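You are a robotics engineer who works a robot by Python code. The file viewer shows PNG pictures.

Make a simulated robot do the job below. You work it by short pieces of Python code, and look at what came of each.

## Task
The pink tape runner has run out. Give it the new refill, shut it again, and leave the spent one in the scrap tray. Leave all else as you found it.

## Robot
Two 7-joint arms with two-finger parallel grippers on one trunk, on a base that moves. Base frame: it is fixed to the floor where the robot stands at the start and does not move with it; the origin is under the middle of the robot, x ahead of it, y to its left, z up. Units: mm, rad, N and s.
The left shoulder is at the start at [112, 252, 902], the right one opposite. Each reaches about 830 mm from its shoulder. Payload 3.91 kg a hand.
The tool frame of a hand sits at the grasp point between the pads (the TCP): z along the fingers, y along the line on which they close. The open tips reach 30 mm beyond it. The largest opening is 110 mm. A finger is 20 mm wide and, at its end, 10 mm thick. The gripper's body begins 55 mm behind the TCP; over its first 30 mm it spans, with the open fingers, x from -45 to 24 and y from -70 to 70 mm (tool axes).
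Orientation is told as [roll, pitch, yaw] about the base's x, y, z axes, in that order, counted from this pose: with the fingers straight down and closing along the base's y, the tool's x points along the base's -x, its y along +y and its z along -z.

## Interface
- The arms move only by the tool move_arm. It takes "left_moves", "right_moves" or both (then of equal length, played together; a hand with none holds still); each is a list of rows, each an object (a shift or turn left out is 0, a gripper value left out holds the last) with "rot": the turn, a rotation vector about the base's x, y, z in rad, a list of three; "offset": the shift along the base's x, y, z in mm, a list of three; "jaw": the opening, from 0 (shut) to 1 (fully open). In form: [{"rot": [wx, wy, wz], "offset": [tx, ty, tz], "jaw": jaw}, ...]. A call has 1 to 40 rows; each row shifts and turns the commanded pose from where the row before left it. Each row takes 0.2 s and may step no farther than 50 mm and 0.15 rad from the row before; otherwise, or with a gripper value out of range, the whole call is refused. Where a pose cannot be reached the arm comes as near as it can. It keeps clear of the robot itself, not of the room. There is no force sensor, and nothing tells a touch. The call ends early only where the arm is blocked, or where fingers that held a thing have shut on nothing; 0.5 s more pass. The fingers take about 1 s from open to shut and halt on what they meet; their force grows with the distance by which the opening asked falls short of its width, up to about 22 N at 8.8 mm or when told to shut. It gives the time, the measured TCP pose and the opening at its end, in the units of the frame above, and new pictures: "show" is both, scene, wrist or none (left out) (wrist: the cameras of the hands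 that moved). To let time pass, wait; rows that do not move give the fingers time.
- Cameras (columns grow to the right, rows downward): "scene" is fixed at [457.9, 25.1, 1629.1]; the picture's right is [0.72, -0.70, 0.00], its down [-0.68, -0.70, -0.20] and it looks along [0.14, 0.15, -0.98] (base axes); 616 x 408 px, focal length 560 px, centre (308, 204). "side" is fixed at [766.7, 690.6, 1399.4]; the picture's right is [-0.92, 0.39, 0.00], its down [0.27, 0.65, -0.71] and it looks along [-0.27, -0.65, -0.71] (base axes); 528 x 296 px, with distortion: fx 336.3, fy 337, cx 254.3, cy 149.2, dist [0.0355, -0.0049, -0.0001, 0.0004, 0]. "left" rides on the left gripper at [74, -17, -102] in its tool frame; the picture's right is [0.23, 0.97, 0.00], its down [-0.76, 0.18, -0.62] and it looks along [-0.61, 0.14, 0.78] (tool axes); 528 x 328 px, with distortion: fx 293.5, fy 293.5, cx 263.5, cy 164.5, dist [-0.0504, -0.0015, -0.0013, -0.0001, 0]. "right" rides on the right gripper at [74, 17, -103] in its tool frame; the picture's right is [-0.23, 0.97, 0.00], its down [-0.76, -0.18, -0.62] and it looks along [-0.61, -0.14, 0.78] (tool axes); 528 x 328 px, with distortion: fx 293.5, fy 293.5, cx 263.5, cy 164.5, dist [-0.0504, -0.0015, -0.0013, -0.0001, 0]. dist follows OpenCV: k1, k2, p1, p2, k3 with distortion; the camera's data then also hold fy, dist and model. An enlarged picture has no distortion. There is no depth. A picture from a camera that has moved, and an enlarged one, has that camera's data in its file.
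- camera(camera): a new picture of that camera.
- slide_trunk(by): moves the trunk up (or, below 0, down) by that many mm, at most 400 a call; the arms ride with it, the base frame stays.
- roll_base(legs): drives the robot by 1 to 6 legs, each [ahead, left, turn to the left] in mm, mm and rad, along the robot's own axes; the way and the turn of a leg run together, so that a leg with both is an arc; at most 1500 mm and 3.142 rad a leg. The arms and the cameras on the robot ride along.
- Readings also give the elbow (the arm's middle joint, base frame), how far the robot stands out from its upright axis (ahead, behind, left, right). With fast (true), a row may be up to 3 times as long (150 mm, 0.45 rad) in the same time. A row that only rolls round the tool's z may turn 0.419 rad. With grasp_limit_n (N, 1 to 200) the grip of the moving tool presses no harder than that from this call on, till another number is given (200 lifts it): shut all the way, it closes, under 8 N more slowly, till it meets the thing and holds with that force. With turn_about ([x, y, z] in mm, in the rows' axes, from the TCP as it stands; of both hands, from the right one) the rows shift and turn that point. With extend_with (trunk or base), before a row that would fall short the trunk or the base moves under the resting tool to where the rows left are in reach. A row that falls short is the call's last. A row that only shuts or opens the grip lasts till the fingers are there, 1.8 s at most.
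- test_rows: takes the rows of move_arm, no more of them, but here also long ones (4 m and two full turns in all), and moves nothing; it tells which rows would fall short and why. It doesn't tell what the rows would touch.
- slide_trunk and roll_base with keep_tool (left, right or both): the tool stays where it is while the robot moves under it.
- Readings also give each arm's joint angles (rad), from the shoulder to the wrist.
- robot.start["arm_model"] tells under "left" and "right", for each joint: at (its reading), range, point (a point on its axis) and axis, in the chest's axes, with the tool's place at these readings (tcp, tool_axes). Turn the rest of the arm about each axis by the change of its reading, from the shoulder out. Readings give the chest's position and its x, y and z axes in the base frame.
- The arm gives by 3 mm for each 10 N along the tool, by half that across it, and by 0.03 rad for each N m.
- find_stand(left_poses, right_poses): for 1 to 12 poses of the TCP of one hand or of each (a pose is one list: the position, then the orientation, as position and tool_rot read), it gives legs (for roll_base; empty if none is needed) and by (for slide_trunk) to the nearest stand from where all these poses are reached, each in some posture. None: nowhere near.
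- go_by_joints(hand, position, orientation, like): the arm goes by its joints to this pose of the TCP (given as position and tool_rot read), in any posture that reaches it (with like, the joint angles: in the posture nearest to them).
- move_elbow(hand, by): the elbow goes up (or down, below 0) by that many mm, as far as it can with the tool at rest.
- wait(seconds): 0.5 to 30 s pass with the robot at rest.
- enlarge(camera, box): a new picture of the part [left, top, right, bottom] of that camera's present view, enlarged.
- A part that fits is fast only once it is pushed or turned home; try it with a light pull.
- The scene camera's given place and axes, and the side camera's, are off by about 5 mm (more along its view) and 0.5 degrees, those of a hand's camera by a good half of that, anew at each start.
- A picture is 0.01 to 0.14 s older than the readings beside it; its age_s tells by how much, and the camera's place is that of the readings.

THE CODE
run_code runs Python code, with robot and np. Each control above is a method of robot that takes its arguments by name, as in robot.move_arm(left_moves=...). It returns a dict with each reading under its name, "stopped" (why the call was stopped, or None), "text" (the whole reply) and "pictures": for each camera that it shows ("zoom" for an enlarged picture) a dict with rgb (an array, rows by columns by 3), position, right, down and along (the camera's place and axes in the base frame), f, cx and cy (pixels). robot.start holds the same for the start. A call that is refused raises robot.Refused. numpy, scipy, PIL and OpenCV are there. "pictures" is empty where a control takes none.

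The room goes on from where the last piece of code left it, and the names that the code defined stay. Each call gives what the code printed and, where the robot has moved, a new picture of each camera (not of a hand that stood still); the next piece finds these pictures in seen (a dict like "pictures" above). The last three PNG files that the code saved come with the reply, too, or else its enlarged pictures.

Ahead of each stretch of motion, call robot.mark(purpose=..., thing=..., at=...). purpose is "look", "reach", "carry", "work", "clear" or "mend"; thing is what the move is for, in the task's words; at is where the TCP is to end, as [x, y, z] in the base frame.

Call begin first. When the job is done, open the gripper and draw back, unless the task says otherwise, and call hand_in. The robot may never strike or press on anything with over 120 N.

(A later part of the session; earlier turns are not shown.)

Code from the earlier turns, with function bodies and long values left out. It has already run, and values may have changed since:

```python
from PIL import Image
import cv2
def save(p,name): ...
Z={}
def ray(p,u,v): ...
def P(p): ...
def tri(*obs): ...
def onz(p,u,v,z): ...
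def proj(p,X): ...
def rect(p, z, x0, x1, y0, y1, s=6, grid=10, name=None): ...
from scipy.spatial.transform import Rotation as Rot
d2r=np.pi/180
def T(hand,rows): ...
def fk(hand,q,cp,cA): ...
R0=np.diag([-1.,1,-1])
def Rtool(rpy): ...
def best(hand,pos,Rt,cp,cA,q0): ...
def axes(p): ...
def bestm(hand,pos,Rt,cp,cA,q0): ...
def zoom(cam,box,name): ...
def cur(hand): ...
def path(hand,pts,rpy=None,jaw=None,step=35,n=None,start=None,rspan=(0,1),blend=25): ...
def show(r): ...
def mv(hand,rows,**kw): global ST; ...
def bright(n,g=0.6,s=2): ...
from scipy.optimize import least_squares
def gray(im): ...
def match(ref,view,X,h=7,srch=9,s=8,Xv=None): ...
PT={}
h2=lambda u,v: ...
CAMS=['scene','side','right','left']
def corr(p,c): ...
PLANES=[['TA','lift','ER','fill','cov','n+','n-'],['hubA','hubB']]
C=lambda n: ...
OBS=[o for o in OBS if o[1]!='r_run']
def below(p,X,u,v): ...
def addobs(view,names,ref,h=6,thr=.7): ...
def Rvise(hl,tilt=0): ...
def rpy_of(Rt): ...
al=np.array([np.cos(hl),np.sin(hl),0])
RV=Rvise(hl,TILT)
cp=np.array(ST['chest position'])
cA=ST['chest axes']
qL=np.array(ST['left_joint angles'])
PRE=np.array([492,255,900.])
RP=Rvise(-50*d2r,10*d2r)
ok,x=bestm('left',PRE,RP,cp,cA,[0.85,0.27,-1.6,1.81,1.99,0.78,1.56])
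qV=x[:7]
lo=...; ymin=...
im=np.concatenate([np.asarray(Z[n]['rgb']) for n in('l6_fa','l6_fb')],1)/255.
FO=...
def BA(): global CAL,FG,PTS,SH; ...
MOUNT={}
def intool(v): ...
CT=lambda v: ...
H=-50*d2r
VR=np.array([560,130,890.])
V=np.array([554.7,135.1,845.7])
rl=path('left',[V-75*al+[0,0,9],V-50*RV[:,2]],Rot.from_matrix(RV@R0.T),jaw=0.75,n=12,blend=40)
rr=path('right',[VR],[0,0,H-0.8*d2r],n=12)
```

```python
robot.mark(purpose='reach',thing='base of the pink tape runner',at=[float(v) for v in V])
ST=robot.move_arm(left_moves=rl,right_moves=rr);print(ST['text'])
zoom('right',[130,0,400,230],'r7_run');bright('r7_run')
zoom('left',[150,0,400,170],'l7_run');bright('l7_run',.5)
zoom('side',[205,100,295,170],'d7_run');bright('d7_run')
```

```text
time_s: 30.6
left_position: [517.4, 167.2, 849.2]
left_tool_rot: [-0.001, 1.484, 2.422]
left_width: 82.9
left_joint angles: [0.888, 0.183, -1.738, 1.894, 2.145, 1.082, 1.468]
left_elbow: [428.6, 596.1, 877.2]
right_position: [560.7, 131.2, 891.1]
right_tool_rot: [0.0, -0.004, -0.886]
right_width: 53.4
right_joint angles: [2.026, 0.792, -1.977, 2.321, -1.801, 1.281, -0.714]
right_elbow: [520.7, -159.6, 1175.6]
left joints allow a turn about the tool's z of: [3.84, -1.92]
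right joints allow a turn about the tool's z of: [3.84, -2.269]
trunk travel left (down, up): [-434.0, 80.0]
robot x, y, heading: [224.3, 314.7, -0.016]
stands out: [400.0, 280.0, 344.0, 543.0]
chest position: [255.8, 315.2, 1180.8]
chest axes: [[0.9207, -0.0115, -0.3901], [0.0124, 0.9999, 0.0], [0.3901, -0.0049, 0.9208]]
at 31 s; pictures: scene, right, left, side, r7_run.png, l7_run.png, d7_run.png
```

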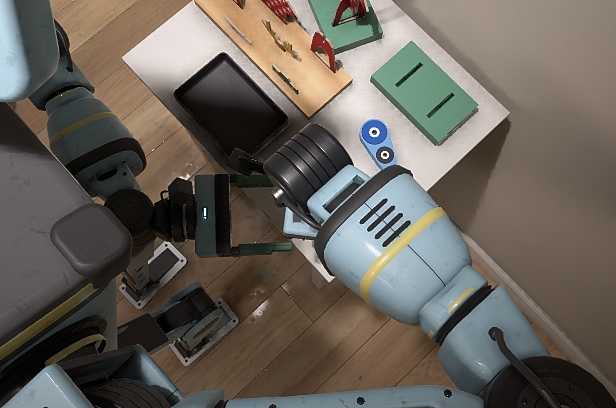

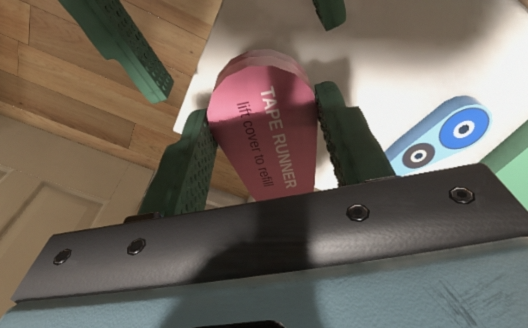

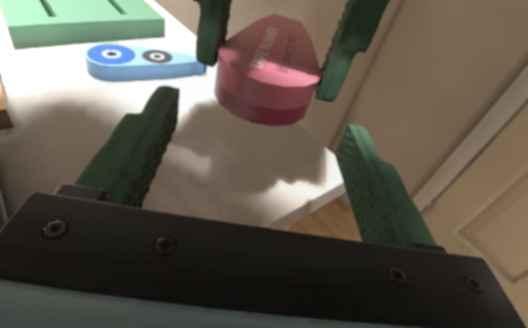

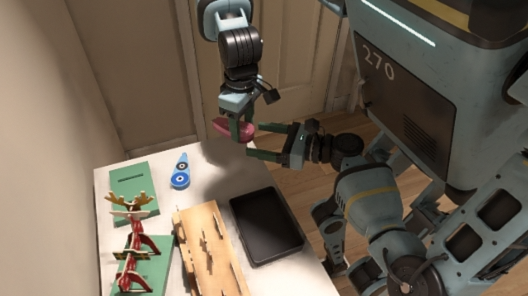

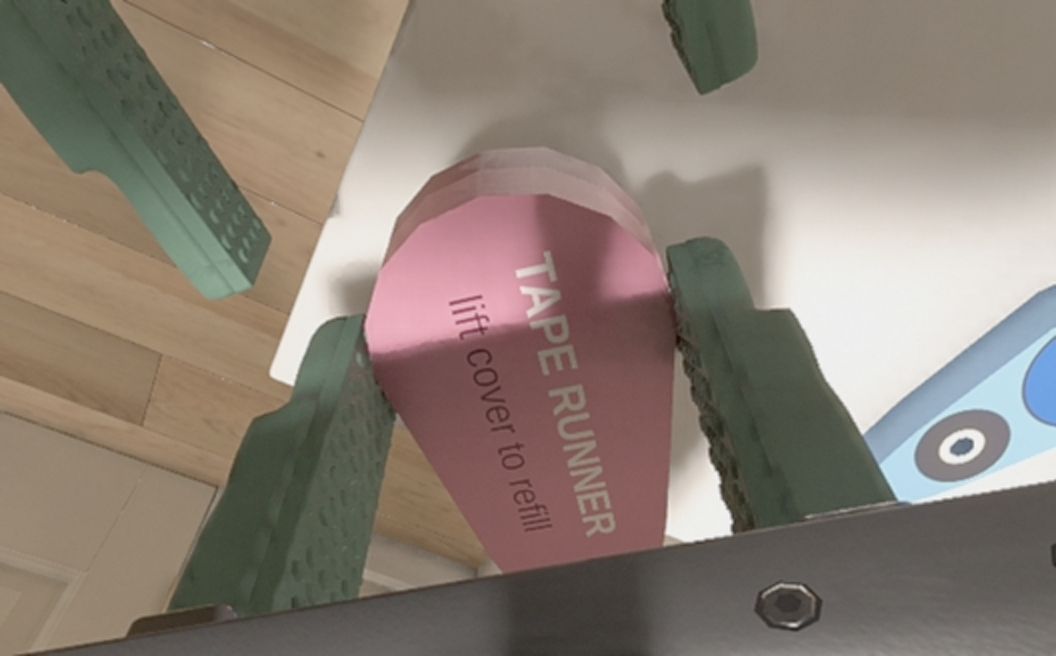

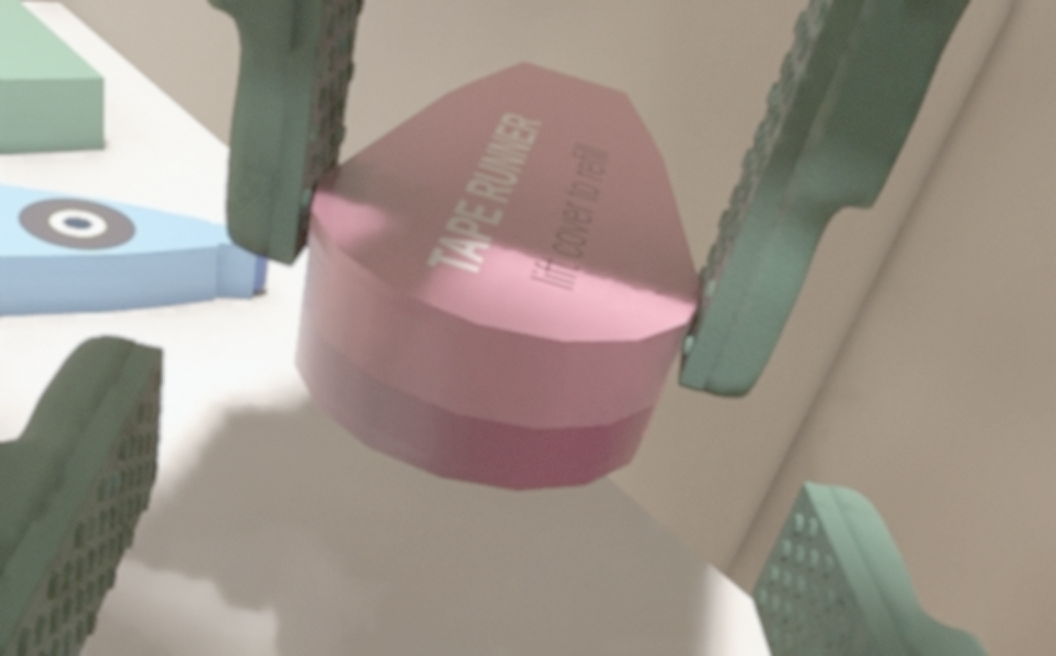

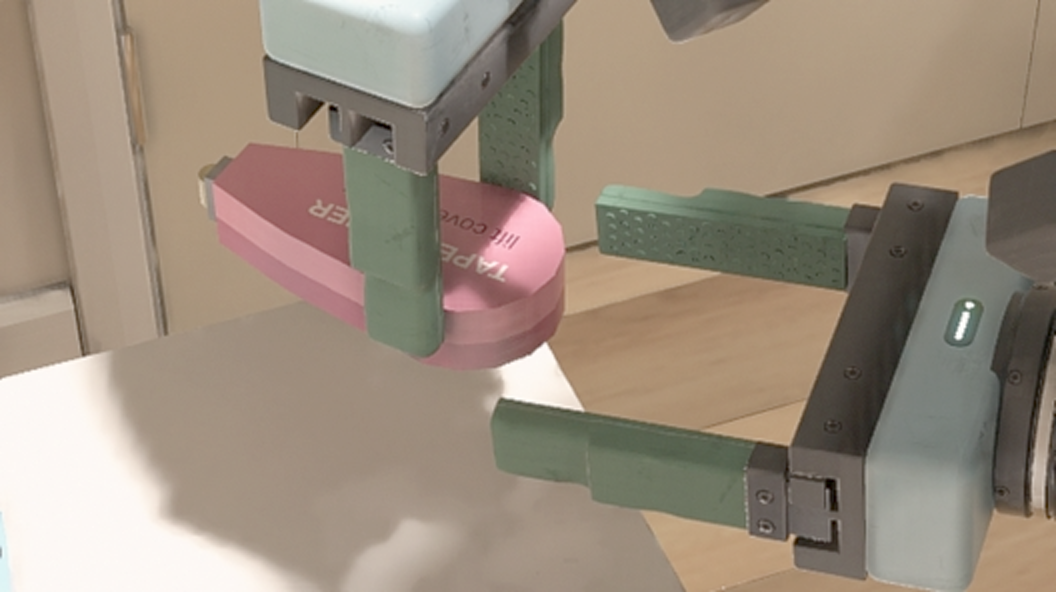

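```python
from scipy.ndimage import map_coordinates,gaussian_filter
def outline(r,side):
    A=[(r*np.cos(t),r*np.sin(t)) for t in np.radians(np.linspace(90,270,9))]
    return np.array(A+[(a,-b) for a,b in side]+[(a,b) for a,b in side[::-1]])
OUT=outline(27,[(49,19),(78,10)])
def HT(p,Rm): M=np.eye(4);M[:3,:3]=Rm;M[:3,3]=p;return M
def dT(x): return HT(x[:3],Rot.from_rotvec(np.array(x[3:])/1000).as_matrix())
def ap(M,X): return np.asarray(X,float)@M[:3,:3].T+M[:3,3]
inv=np.linalg.inv
def ring(poly,z,cam=None,skip=(),sil=False):
    E=[]
    for i in range(len(poly)):
        if i in skip: continue
        a=np.r_[poly[i],z];b=np.r_[poly[(i+1)%len(poly)],z];n=np.array([b[1]-a[1],a[0]-b[0],0]);n/=np.linalg.norm(n)
        if cam is not None and n@(cam-a)/np.linalg.norm(cam-a)<0.12: continue
        E.append((a,b))
    return E
def samples(E,sp=1.5):
    X=[];D=[]
    for a,b in E:
        l=np.linalg.norm(b-a);k=max(1,int(l/sp))
        for t in (np.arange(k)+.5)/k: X.append(a+(b-a)*(.1+.8*t if k>1 else t));D.append((b-a)/l)
    return np.array(X),np.array(D)
def findedges(p,M,X,D,rng,thr=0.012):
    if '_lg' not in p: p['_lg']=gaussian_filter(np.log(np.asarray(p['rgb']).astype(float)+12),(1,1,0))
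    im=p['_lg'];uv=proj(p,ap(M,X));t=proj(p,ap(M,X+D*.1))-uv;n=np.stack([t[:,1],-t[:,0]],1);n/=np.linalg.norm(n,axis=1)[:,None]
    s=np.arange(-rng,rng+.01,.2);Q=uv[:,None]+s[None,:,None]*n[:,None]
    prof=np.stack([map_coordinates(im[...,c],[Q[...,1],Q[...,0]],order=3,mode='nearest',prefilter=False) for c in range(3)],-1)
    g=np.linalg.norm(np.gradient(prof,axis=1),axis=-1)/.2;k=(g*np.exp(-.5*(s/rng)**2)).argmax(1)
    h,w=im.shape[:2];ok=(g.max(1)>thr)&(k>0)&(k<len(s)-1)&(uv[:,0]>3)&(uv[:,0]<w-4)&(uv[:,1]>3)&(uv[:,1]<h-4)
    return X[ok],(uv+s[k][:,None]*n)[ok],n[ok]
def overlay(p,items,name,g=.6):
    im=np.asarray(p['rgb']).astype(float)/255;im=cv2.resize((im**g*255).astype(np.uint8),None,fx=2,fy=2,interpolation=cv2.INTER_CUBIC)
    for M,E,col in items:
        for a,b in E:
            q=(proj(p,ap(M,[a,b]))*2+.5)*16
            cv2.line(im,tuple(int(v) for v in q[0]),tuple(int(v) for v in q[1]),col,1,cv2.LINE_AA,4)
    Image.fromarray(im).save(name+'.png')
def Tread(hand,S=None): S=S or ST;return HT(S[hand+'_position'],Rtool(S[hand+'_tool_rot']))
def hand_boxes(w): return [((-11,w/2-.5,-60),(11,w/2+15,31)),((-11,-w/2-15,-60),(11,-w/2+.5,31)),((-26,-72,-105),(25.5,72,-54))]
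def unhidden(cam,Xw,occ):
    ok=np.ones(len(Xw),bool)
    for M,boxes in occ:
        o=ap(inv(M),cam);d=ap(inv(M),Xw)-o;d[abs(d)<1e-9]=1e-9
        for lo,hi in boxes:
            t1=(np.array(lo)-o)/d;t2=(np.array(hi)-o)/d;a=np.minimum(t1,t2).max(1);b=np.maximum(t1,t2).min(1)
            ok&=~((a<b)&(a<1)&(b>0))
    return ok
def corner(w,sx,sy): return np.array([sx*(10+FG[0]),sy*(w/2+FG[1]),30+FG[2]])
def fit(objs,views,pts=(),rngs=(12,7,4,3),S=None,sig=1.5):
    """objs: name->(world pose guess, edge function(cam in model frame, view), prior sigma); pts: (view, body, X, u, v)"""
    S=S or ST;B0={h:Tread(h,S) for h in('left','right')};B0.update({k:v[0] for k,v in objs.items()});names=list(B0)
    cams={v:(CT(v) if Z[v]['cam'] in B0 else C(v)) for v in set(views)|{q[0] for q in pts}}
    def un(x): return {n:B0[n]@dT(x[6*i:6*i+6]) for i,n in enumerate(names)},dict(zip(CAMS,x[6*len(names):].reshape(4,6)))
    def frame(B,v): return inv(B[Z[v]['cam']]) if Z[v]['cam'] in B else np.eye(4)
    x=np.zeros(6*len(names)+24)
    for rng in rngs:
        B,dc=un(x);M=[];occ=[(B[h],hand_boxes(S[h+'_width'])) for h in('left','right')]
        for v in views:
            cw=ap(inv(frame(B,v)),cams[v]['position'])
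            for k,o in objs.items():
                E=o[1](ap(inv(B[k]),cw),v)
                if not E: continue
                X,D=samples(E);ok=unhidden(cw,ap(B[k],X),occ)
                if len(o)>3: ok&=o[3](B,cw,ap(B[k],X))
                if ok.any(): M.append((v,k)+findedges(corr(cams[v],dc[Z[v]['cam']]),frame(B,v)@B[k],X[ok],D[ok],rng))
        def res(x,parts=False):
            B,dc=un(x);R=[];PP={}
            for v,k,X,uv,n in M:
                e=((proj(corr(cams[v],dc[Z[v]['cam']]),ap(frame(B,v)@B[k],X))-uv)*n).sum(1);PP[v,k]=(len(e),round(float(np.median(abs(e))),2) if len(e) else 0)
                c=max(.6,rng/5);R.append(np.sign(e)*c*np.sqrt(np.log1p((e/c)**2))/sig)
            for i,(v,k,X,u,w) in enumerate(pts):
                e=proj(corr(cams[v],dc[Z[v]['cam']]),ap(frame(B,v)@B[k],X))-[u,w];R.append(e/.8);PP[i]=e.round(1)
            for i,n in enumerate(names): R.append(x[6*i:6*i+6]/np.array([.7,.7,.7,2,2,2] if i<2 else objs[n][2]))
            for c in CAMS: R.append(dc[c]/([.4,.4,.5,2,2,2] if c in B else [.7,.7,2,.3,.3,1.5]))
            return PP if parts else np.concatenate(R)
        x=least_squares(res,x).x
    print(res(x,True));B,dc=un(x);print('hand corr',x[:12],'cam corr',{c:dc[c] for c in('left','right')});B['dc']=dc
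    return B
def desc(M): return M[:3,3],Rot.from_matrix(M[:3,:3]).as_euler('xyz',degrees=True)
E_run=lambda c,v:ring(OUT,22)+ring(OUT,10,c,skip=(10,))+ring(OUT,0,c)
TOP=np.array([[-1,0,0],[0,1,0],[0,0,-1.]])
M0=Tread('right')@HT([2.4,0,42],TOP);wl,wr=ST['left_width'],ST['right_width']
pts=[('r7_run','left',corner(wl,1,1),*h2(252,290)),('r7_run','left',corner(wl,-1,1),*h2(273,238)),('r7_run','left',corner(wl,1,-1),*h2(701,96)),
     ('l7_run','right',corner(wr,1,-1),*h2(679,385)),('l7_run','right',corner(wr,1,1),*h2(293,265)),
     ('l7_run','left',corner(wl,1,-1),*h2(163,348)),('l7_run','left',corner(wl,1,1),*h2(807,481)),('l7_run','left',corner(wl,-1,1),*h2(751,600)),
     ('r7_run','right',corner(wr,1,1),*h2(666,247)),
     ('d7_run','left',corner(wl,1,1),*h2(596,201)),('d7_run','left',corner(wl,-1,1),*h2(598,254))]
B=fit({'run':(M0,E_run,[3,3,3,30,30,30])},['r7_run','l7_run','d7_run'],pts)
print('world',desc(B['run']));print('in right',desc(HT([0,0,0],TOP)@inv(B['right'])@B['run']))
print('left in runner',inv(B['run'])@B['left'])
for v in('r7_run','l7_run'):
    M=inv(B[Z[v]['cam']])@B['run'];overlay(CT(v),[(M,E_run(ap(inv(M),CT(v)['position']),v),(0,255,255))],'ov_'+v)
```

```text
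{('r7_run', 'run'): (181, 0.17), ('l7_run', 'run'): (253, 0.22), ('d7_run', 'run'): (238, 0.21), 0: array([ 0.1, -0.8]), 1: array([-0.4, -0.6]), 2: array([-0.7,  0.6]), 3: array([0.1, 0. ]), 4: array([-0.8,  0.4]), 5: array([ 0.5, -0.2]), 6: array([-0.7,  0.5]), 7: array([-0.2, -1.2]), 8: array([-0.3,  0.6]), 9: array([-0.6,  0.6]), 10: array([1., 0.])}
hand corr [ 0.53 -0.09  0.18  0.65  0.8  -0.66  0.16 -0.11  0.12 -0.36  0.04  0.44] cam corr {'left': array([-0.  , -0.03,  0.26,  0.45,  0.22,  0.61]), 'right': array([ 0.08, -0.27,  0.3 ,  0.86,  0.16,  0.52])}
world (array([559.05, 133.26, 848.84]), array([  0.08,   0.1 , -50.12]))
in right (array([ -2.65,   0.12, -42.14]), array([0.06, 0.33, 0.67]))
left in runner [[  0.08   0.16   0.98 -52.54]
 [  0.02  -0.99   0.16 -10.07]
 [  1.     0.    -0.08   0.8 ]
 [  0.     0.     0.     1.  ]]
at 31 s; pictures: ov_r7_run.png, ov_l7_run.png
```

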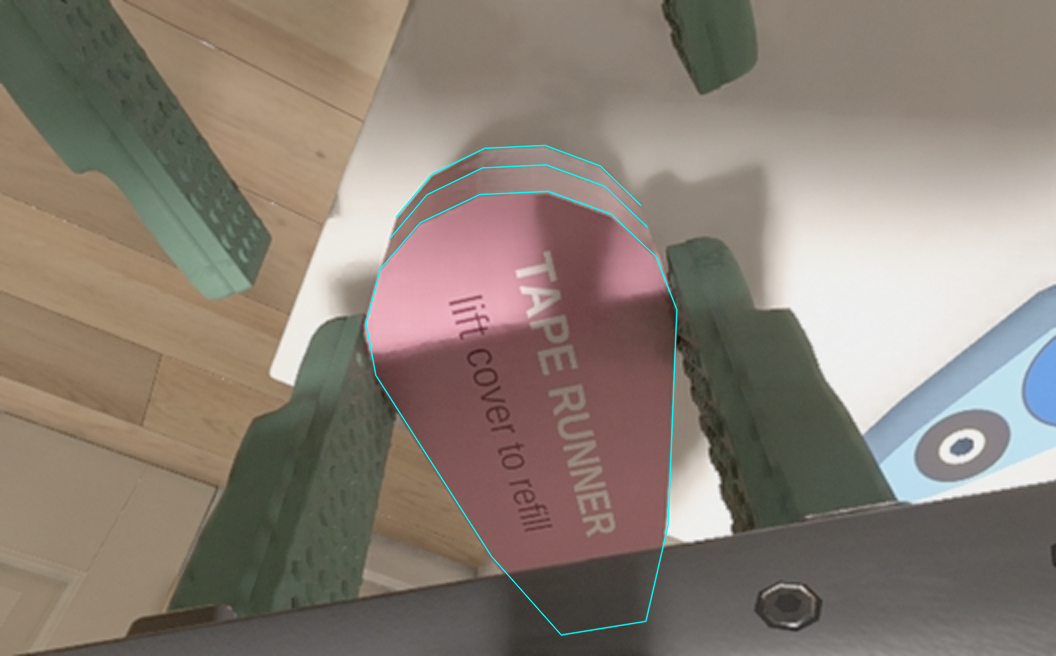

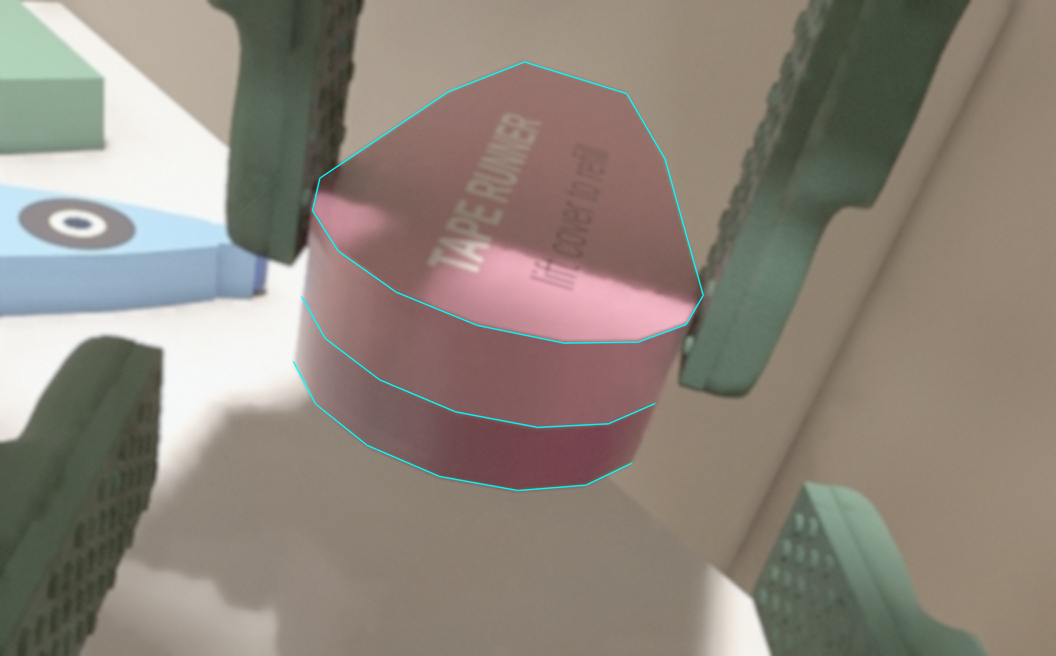

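```python
COVinR=inv(B['right'])@B['run'];B7=B
def rel(d,rv=(0,0,0),n=4,jaw=None):
    t=np.linspace(0,1,n+1);e=np.diff(3*t**2-2*t**3)
    return [dict({'offset':[float(v) for v in np.array(d)*k],'rot':[float(v) for v in np.array(rv)*k]},**({} if jaw is None else {'jaw':jaw})) for k in e]
d=ap(B['run'],[-4.93,-0.81,-2.06])-B['left'][:3,3];print(d)
mv('left',rel(d,n=6))
def shots(k,rb=[130,0,400,230],lb=[130,20,420,220],db=[200,100,280,170]):
    zoom('right',rb,f'r{k}_run');zoom('left',lb,f'l{k}_run');zoom('side',db,f'd{k}_run')
    vs=[f'r{k}_run',f'l{k}_run',f'd{k}_run']
    for v in vs: bright(v,.55)
    return vs
vs=shots(8)
B=fit({'run':(Tread('right')@COVinR,E_run,[1,1,1,5,5,5])},vs)
print('left in runner',inv(B['run'])@B['left'],'O in left',(inv(B['left'])@B['run'])[:3,3])
```

```text
[ 37.64 -30.59  -2.93]
stopped None; time_s 32.3; left_position [557.1, 136.7, 847.7]; left_tool_rot [-0.009, 1.485, 2.417]; left_width 82.9; right_position [560.7, 131.3, 890.9]; right_tool_rot [0.0, -0.004, -0.886]; right_width 53.4; chest position [255.7, 315.2, 1181.0]; 
{('r8_run', 'run'): (182, 0.19), ('l8_run', 'run'): (254, 0.24), ('d8_run', 'run'): (236, 0.23)}
hand corr [ 0.2   0.02 -0.54 -0.4   0.43 -0.09 -0.03  0.12  0.19  0.03 -0.2  -0.43] cam corr {'left': array([ 0.02,  0.06, -0.28,  0.15,  0.5 ,  0.24]), 'right': array([ 0.04, -0.04,  0.08, -0.09,  0.41, -0.32])}
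left in runner [[ 0.08  0.16  0.98 -4.65]
 [ 0.01 -0.99  0.16  0.4 ]
 [ 1.    0.   -0.08 -1.04]
 [ 0.    0.    0.    1.  ]] O in left [1.41 1.13 4.42]
at 32 s; pictures: scene, left, side, r8_run.png, l8_run.png, d8_run.png
```

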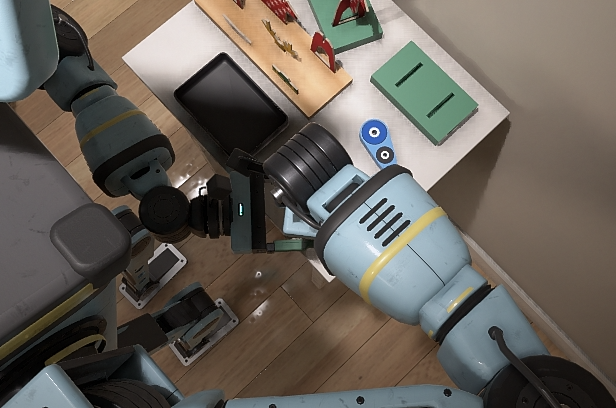

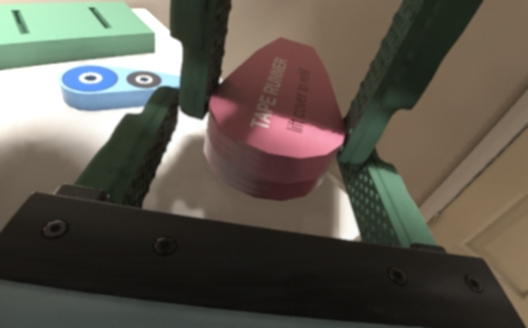

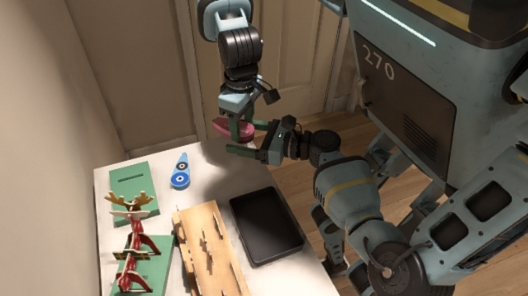

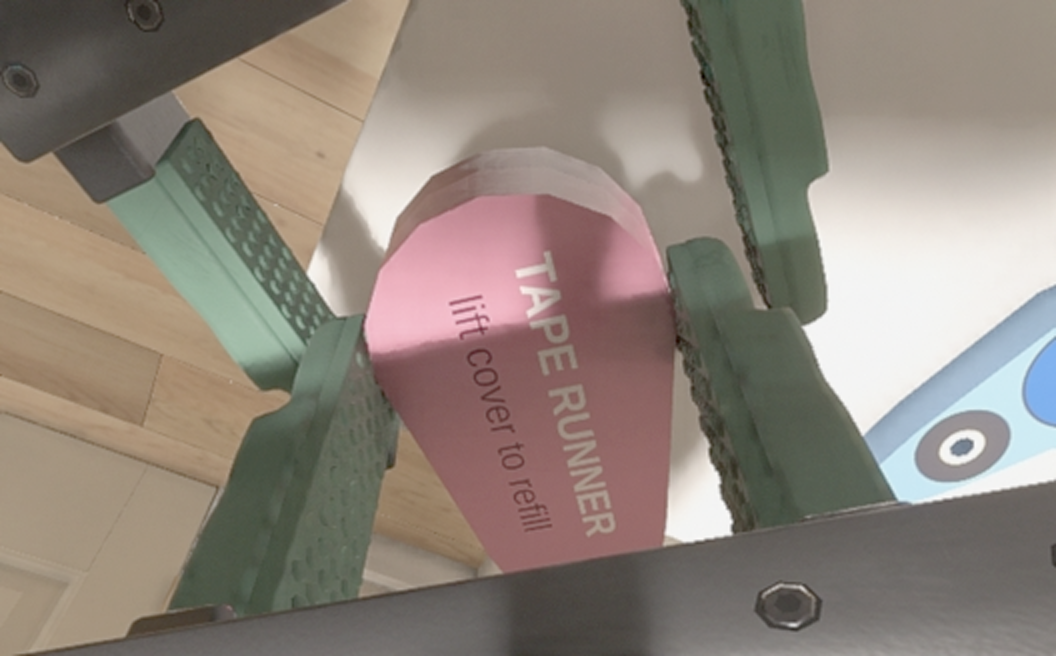

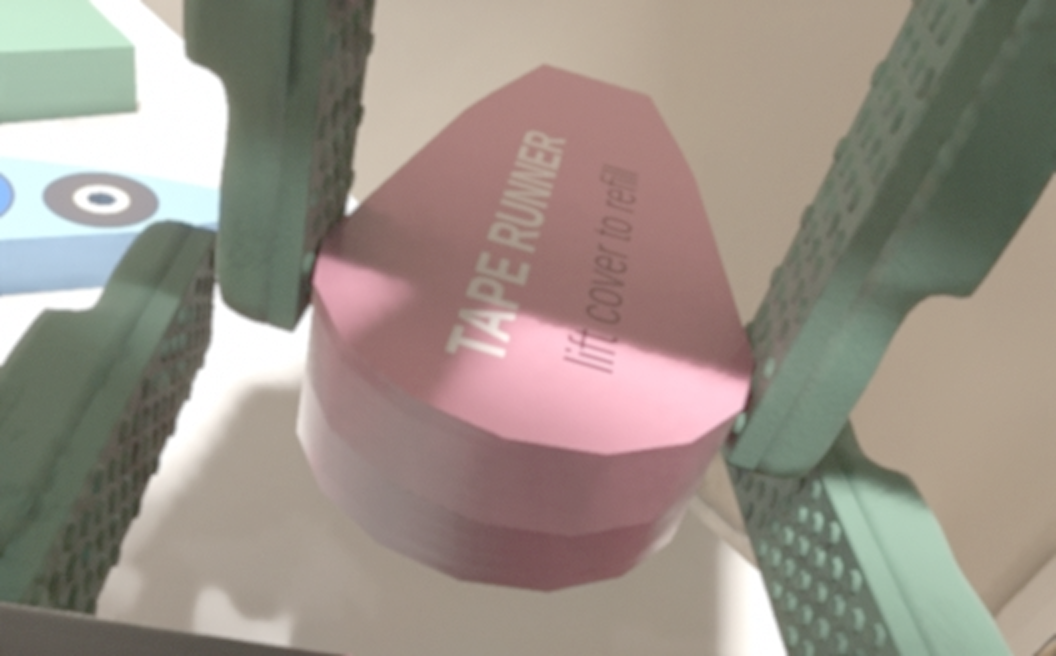

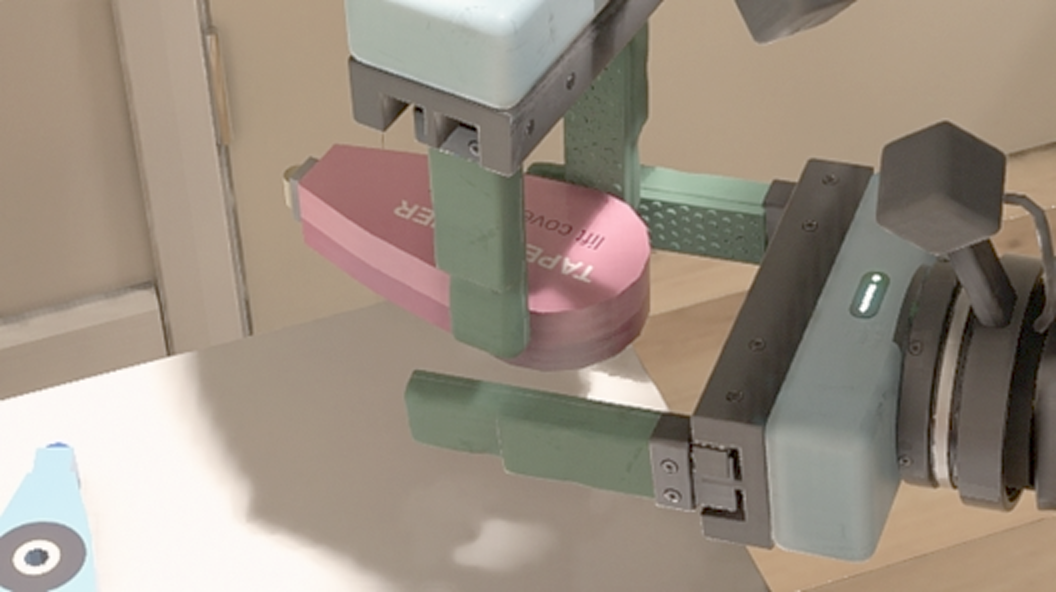

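```python
d=ap(B['run'],[-4.6,-0.75,-1.9])-B['left'][:3,3];print(d)
mv('left',[{'offset':[float(v) for v in d],'jaw':0.6},{'jaw':0}],grasp_limit_n=200)
vs=shots(9)
B=fit({'run':(Tread('right')@COVinR,E_run,[1,1,1,15,15,15])},vs)
print('left in runner',inv(B['run'])@B['left'],'O in left',(inv(B['left'])@B['run'])[:3,3]);print('in right',desc(HT([0,0,0],TOP)@inv(B['right'])@B['run']),desc(B['run']))
```

```text
[-0.85 -0.77 -0.86]
stopped None; time_s 33.4; left_position [554.5, 136.2, 846.5]; left_tool_rot [0.0, 1.487, 2.428]; left_width 53.0; right_position [560.8, 131.1, 890.9]; right_tool_rot [-0.002, -0.004, -0.886]; right_width 53.4; chest position [255.7, 315.2, 1181.0]; 
{('r9_run', 'run'): (184, 0.19), ('l9_run', 'run'): (254, 0.2), ('d9_run', 'run'): (215, 0.23)}
hand corr [ 0.23 -0.23 -0.12  0.4  -0.23  0.18  0.08  0.    0.2  -0.   -0.32 -0.15] cam corr {'left': array([-0.06, -0.05, -0.14,  0.02, -0.63, -0.14]), 'right': array([-0.01, -0.06,  0.06, -0.12,  0.13, -0.07])}
left in runner [[ 0.08  0.16  0.98 -5.66]
 [ 0.01 -0.99  0.16 -1.26]
 [ 1.   -0.   -0.08 -2.2 ]
 [ 0.    0.    0.    1.  ]] O in left [ 2.68 -0.33  5.58]
in right (array([ -2.53,  -0.05, -41.75]), array([0.07, 0.24, 0.59])) (array([559.16, 132.9 , 848.94]), array([ -0.05,  -0.  , -50.17]))
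at 33 s; pictures: scene, left, side, r9_run.png, l9_run.png, d9_run.png
```

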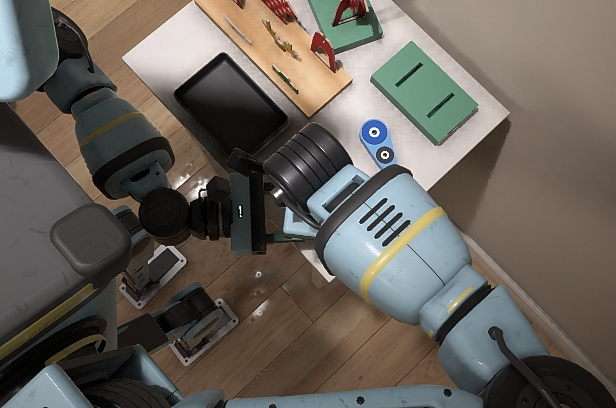

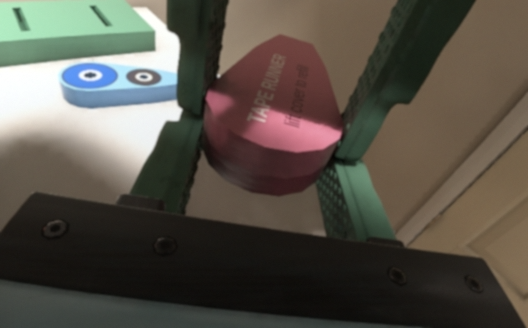

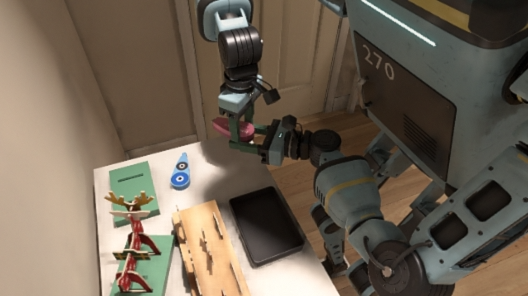

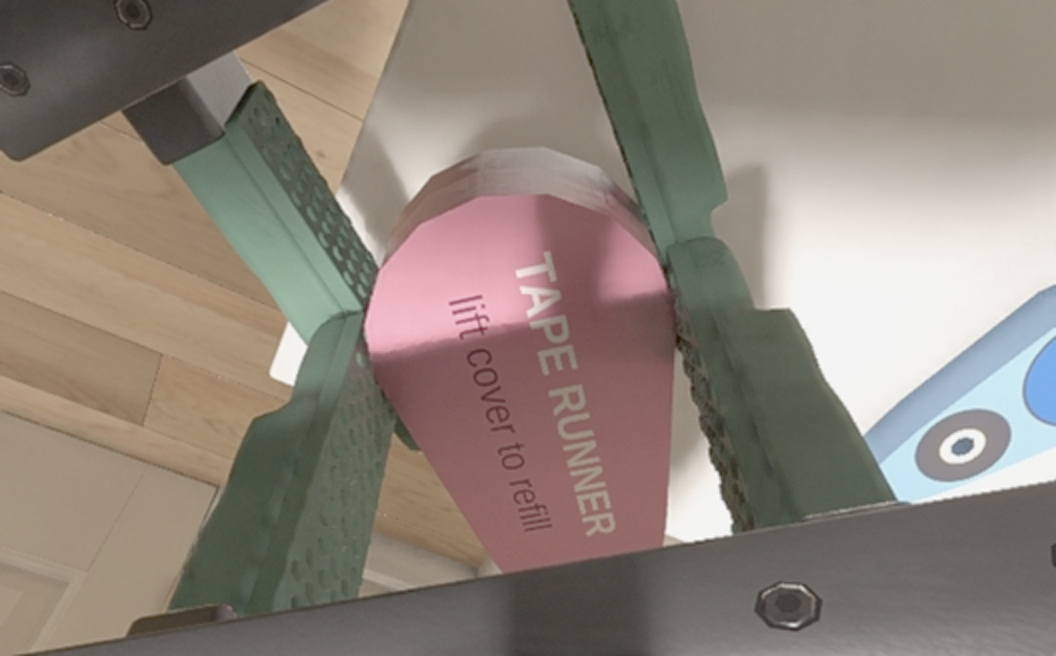

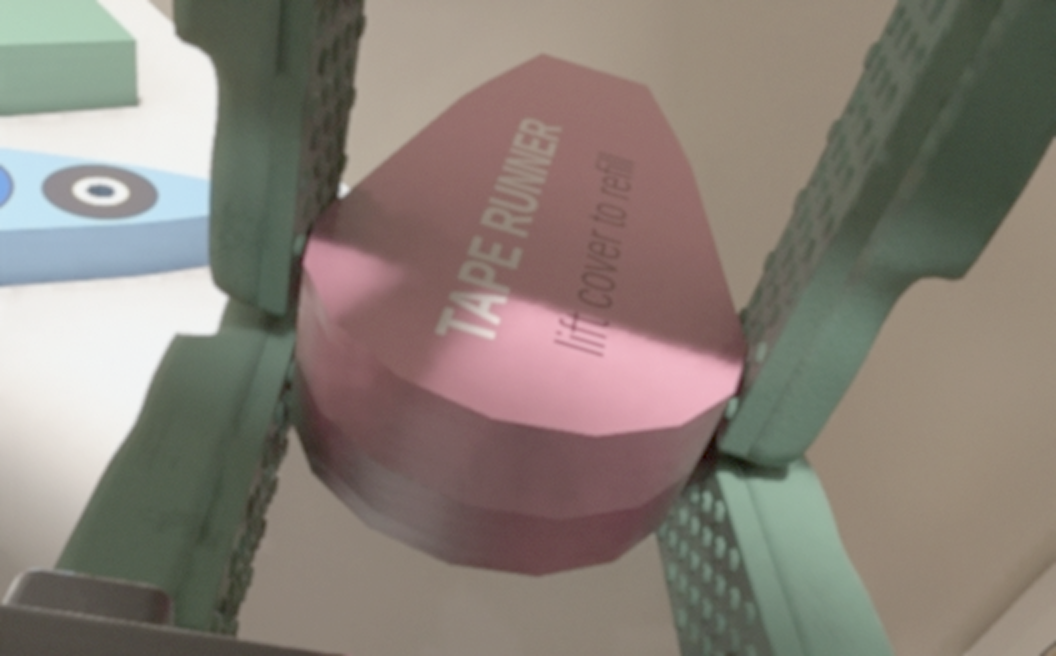

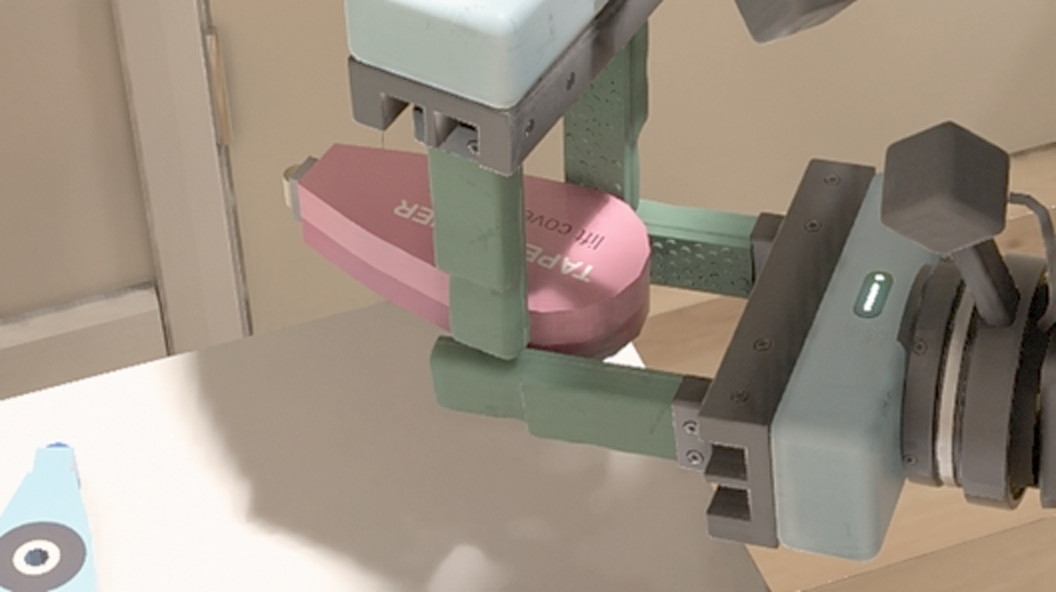

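```python
B9=B;BASEinL=inv(B['left'])@B['run'];ST9=dict(ST)
robot.mark(purpose='work',thing='cover of the pink tape runner',at=[560.8,131.1,899])
mv('right',[{'offset':[0,0,d],'jaw':0} for d in(0.5,1.5,2,2,2)],grasp_limit_n=200)
vs=shots(10)
```

```text
stopped None; time_s 34.7; left_position [554.5, 136.2, 846.3]; left_tool_rot [-0.002, 1.487, 2.428]; left_width 53.0; right_position [560.0, 131.5, 900.1]; right_tool_rot [-0.002, -0.004, -0.886]; right_width 52.9; chest position [255.7, 315.2, 1181.0];
at 35 s; pictures: scene, right, side, r10_run.png, l10_run.png, d10_run.png
```

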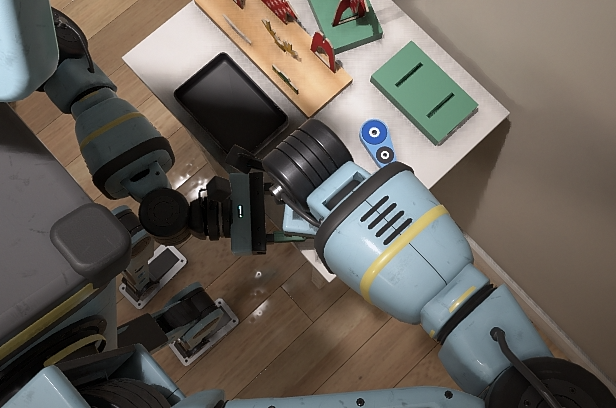

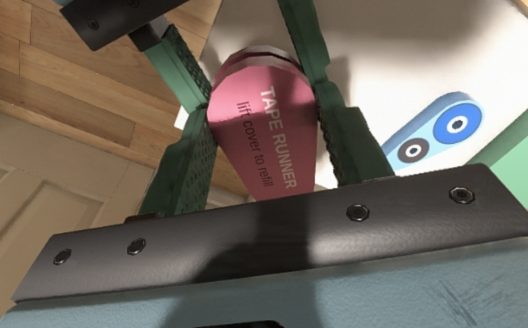

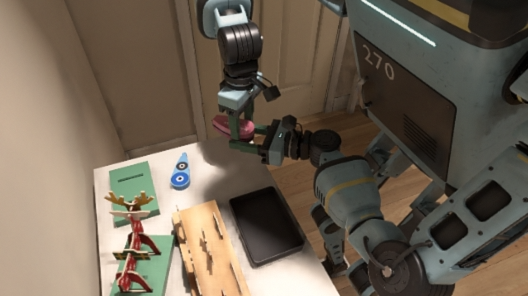

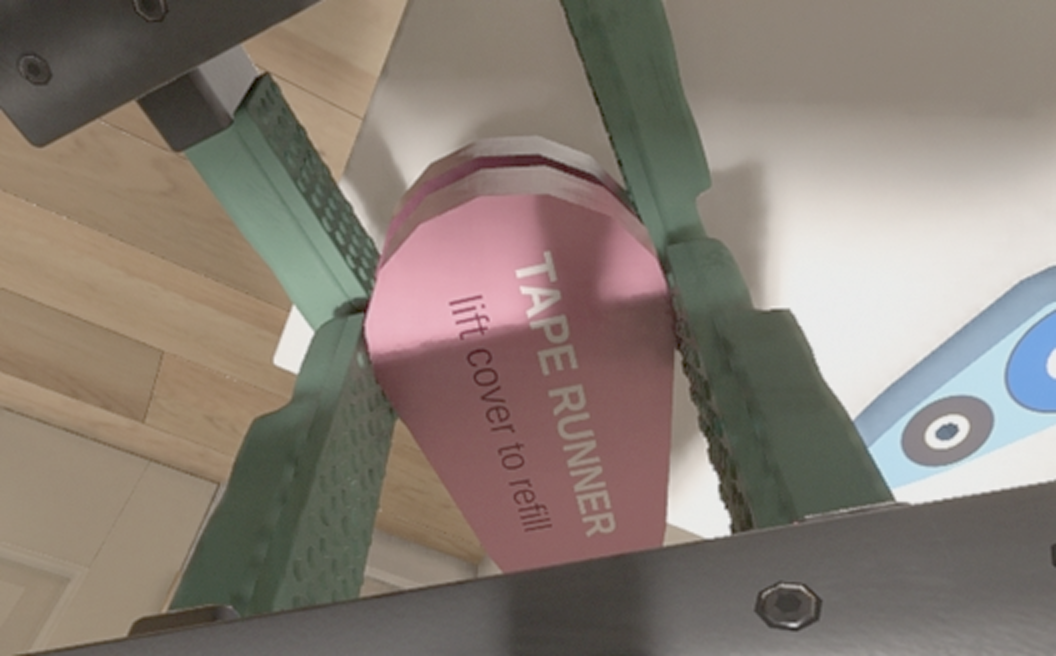

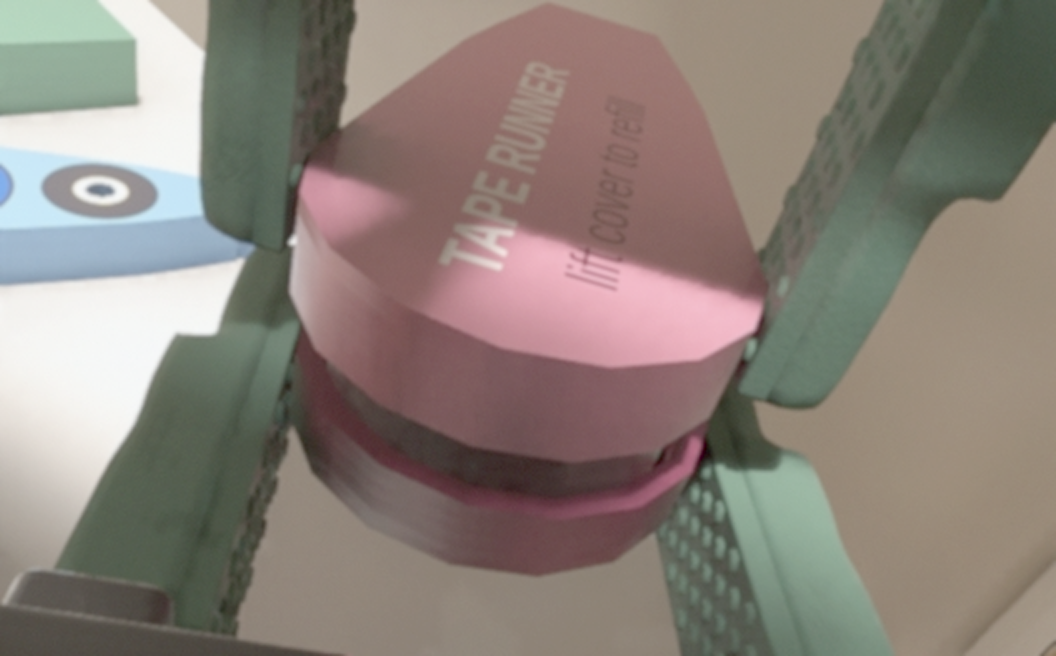

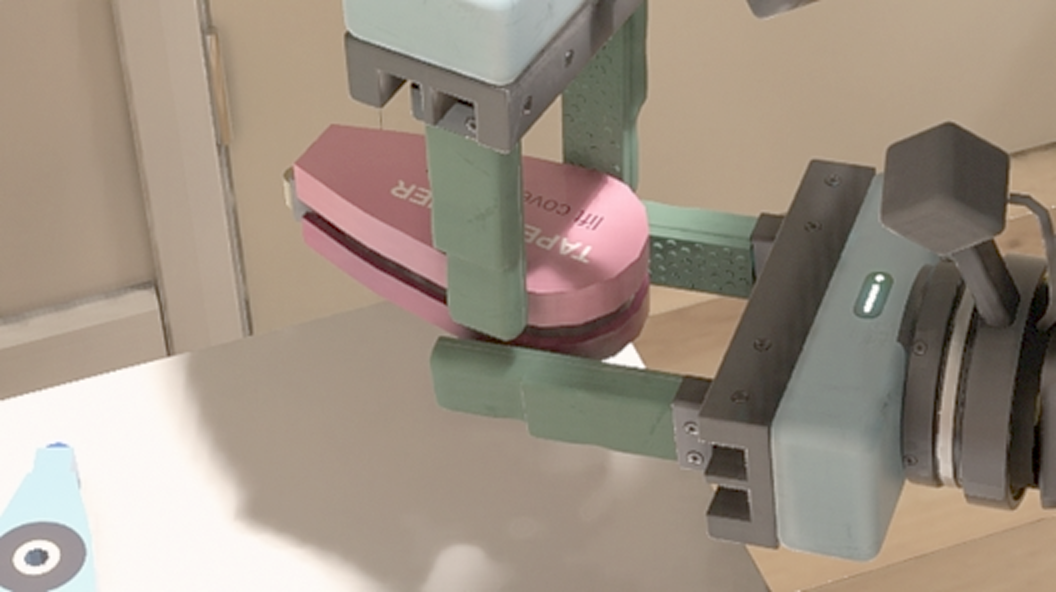

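```python
PK=np.array([649,198,812.8]);YK=-92*d2r
robot.mark(purpose='carry',thing='cover of the pink tape runner',at=[float(v) for v in PK])
p0=np.array(ST['right_position'])
rows=path('right',[p0+[0,0,26],[PK[0],PK[1],915],PK+[0,0,14]],[0,0,YK],n=13,blend=22,rspan=(.1,.75))
print(robot.test_rows(right_moves=rows)['text'])
mv('right',rows)
zoom('scene',[255,185,365,285],'s11_base');bright('s11_base',.6)
zoom('side',[195,110,265,160],'d11_base')
zoom('right',[130,0,400,230],'r11_run')
zoom('left',[130,20,420,220],'l11_base');bright('l11_base',.55)
zoom('side',[180,135,260,200],'d11_run');bright('d11_run',.55)
```

```text
every row is in reach
stopped None; time_s 37.6; left_position [554.5, 136.2, 846.3]; left_tool_rot [-0.002, 1.487, 2.428]; left_width 53.0; right_position [650.2, 199.4, 825.4]; right_tool_rot [0.0, 0.003, -1.603]; right_width 52.9; chest position [256.3, 313.4, 1180.5];
at 38 s; pictures: scene, right, side, r11_run.png, l11_base.png, d11_run.png
```

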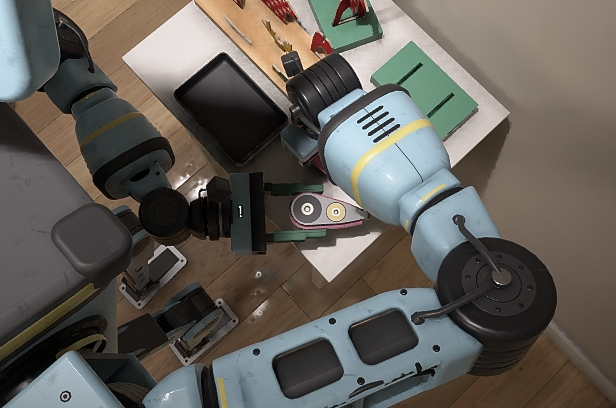

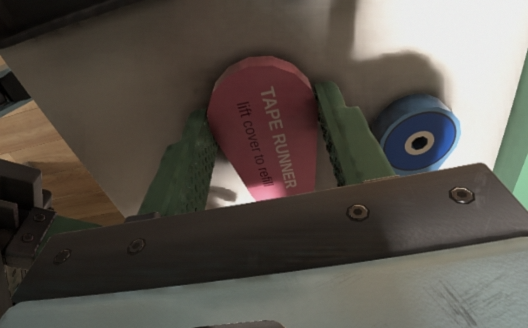

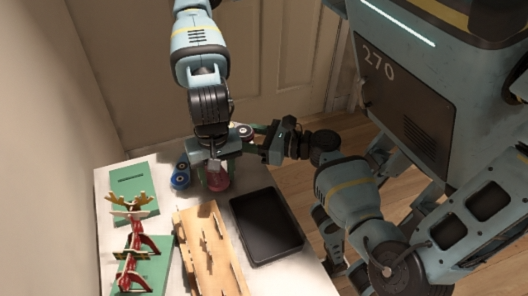

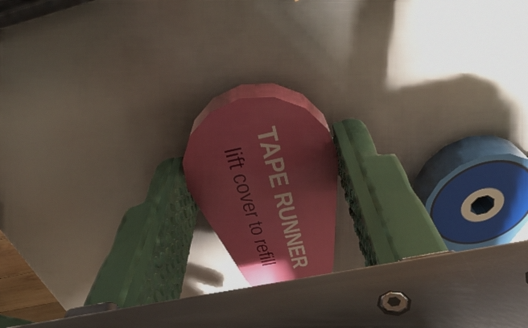

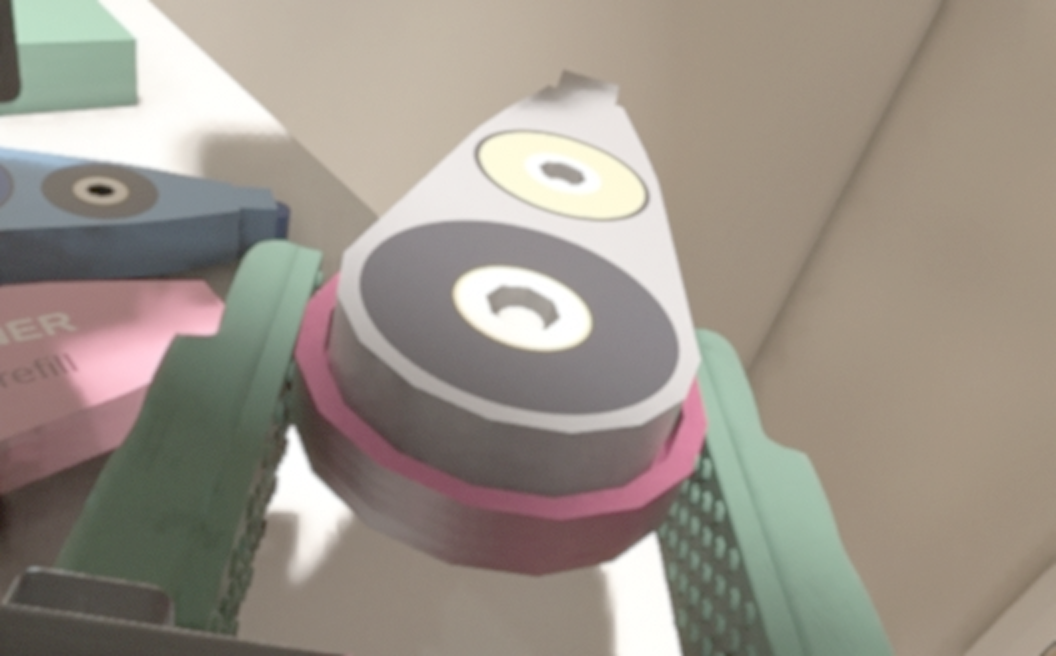

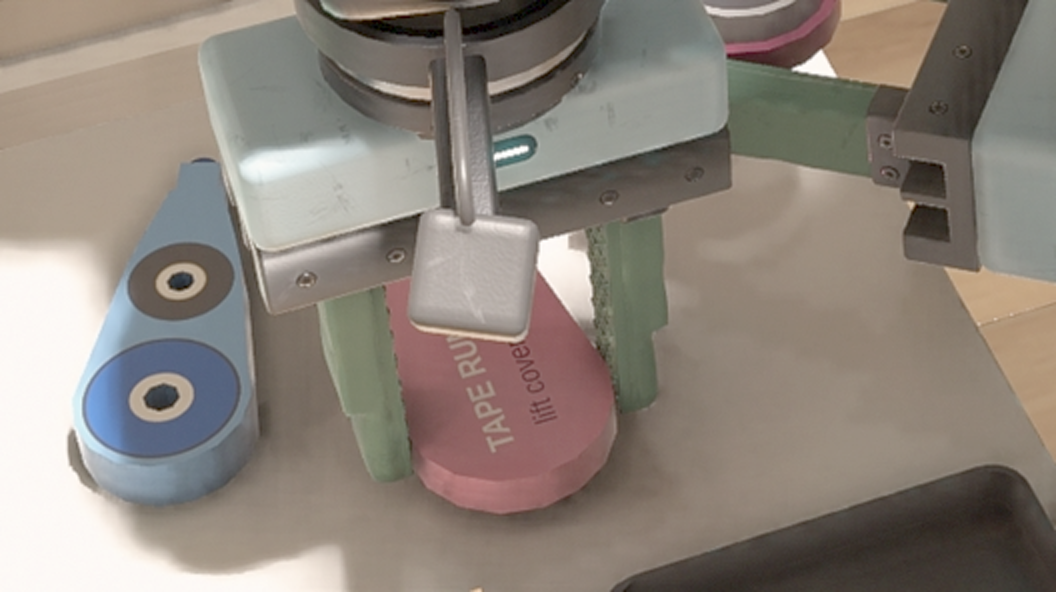

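```python
E_cov=lambda c,v:ring(OUT,22)+ring(OUT,10,c,skip=(10,))
zoom('left',[60,55,200,170],'l11_cov')
B=fit({'cov':(Tread('right')@COVinR,E_cov,[1,1,1,8,8,8])},['r11_run','d11_run','l11_cov'],rngs=(7,4,3))
print(desc(B['cov']),'rim z',ap(B['cov'],[[0,0,10],[78,0,10]]),'in right',desc(HT([0,0,0],TOP)@inv(B['right'])@B['cov']));B11=B
def inframe(p,M):
    p=dict(P(p));Mi=inv(M);p['position']=ap(Mi,p['position'])
    for k in('right','down','along'):p[k]=Mi[:3,:3]@p[k]
    return p
a=PTS['hubB']-PTS['hubA'];HN=np.arctan2(a[1],a[0]);print(np.degrees(HN),np.linalg.norm(a))
NEW=HT(PTS['hubA']-[0,0,15],Rot.from_euler('z',HN).as_matrix())
rect(inframe(C('s_ref'),NEW@HT([0,0,0],Rot.from_euler('z',np.pi/2).as_matrix())),15,-32,32,-100,35,s=8,name='rect_ref')
rect(inframe(C('s11_base'),B9['run']@HT([0,0,0],Rot.from_euler('z',np.pi/2).as_matrix())),17.5,-45,45,-100,35,s=8,name='rect_base')
bright('l11_cov')
```

```text
{('r11_run', 'cov'): (145, 0.19), ('d11_run', 'cov'): (122, 0.2), ('l11_cov', 'cov'): (78, 0.2)}
hand corr [-0.2  -0.54  0.01 -0.03 -0.33  0.51 -0.29 -0.22 -0.06  0.01 -0.36 -0.27] cam corr {'left': array([-0.19,  0.02,  0.03, -0.38, -0.93,  0.36]), 'right': array([-0.05,  0.1 ,  0.08, -0.68,  0.07, -0.17])}
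(array([649.93, 201.62, 783.89]), array([  0.08,   0.57, -91.18])) rim z [[649.92 201.52 793.89]
 [648.31 123.54 793.12]] in right (array([ -2.39,  -0.12, -41.57]), array([0.07, 0.41, 0.65]))
-111.46634231328677 40.170071646067896
at 38 s; pictures: rect_ref.png, rect_base.png, l11_cov.png
```

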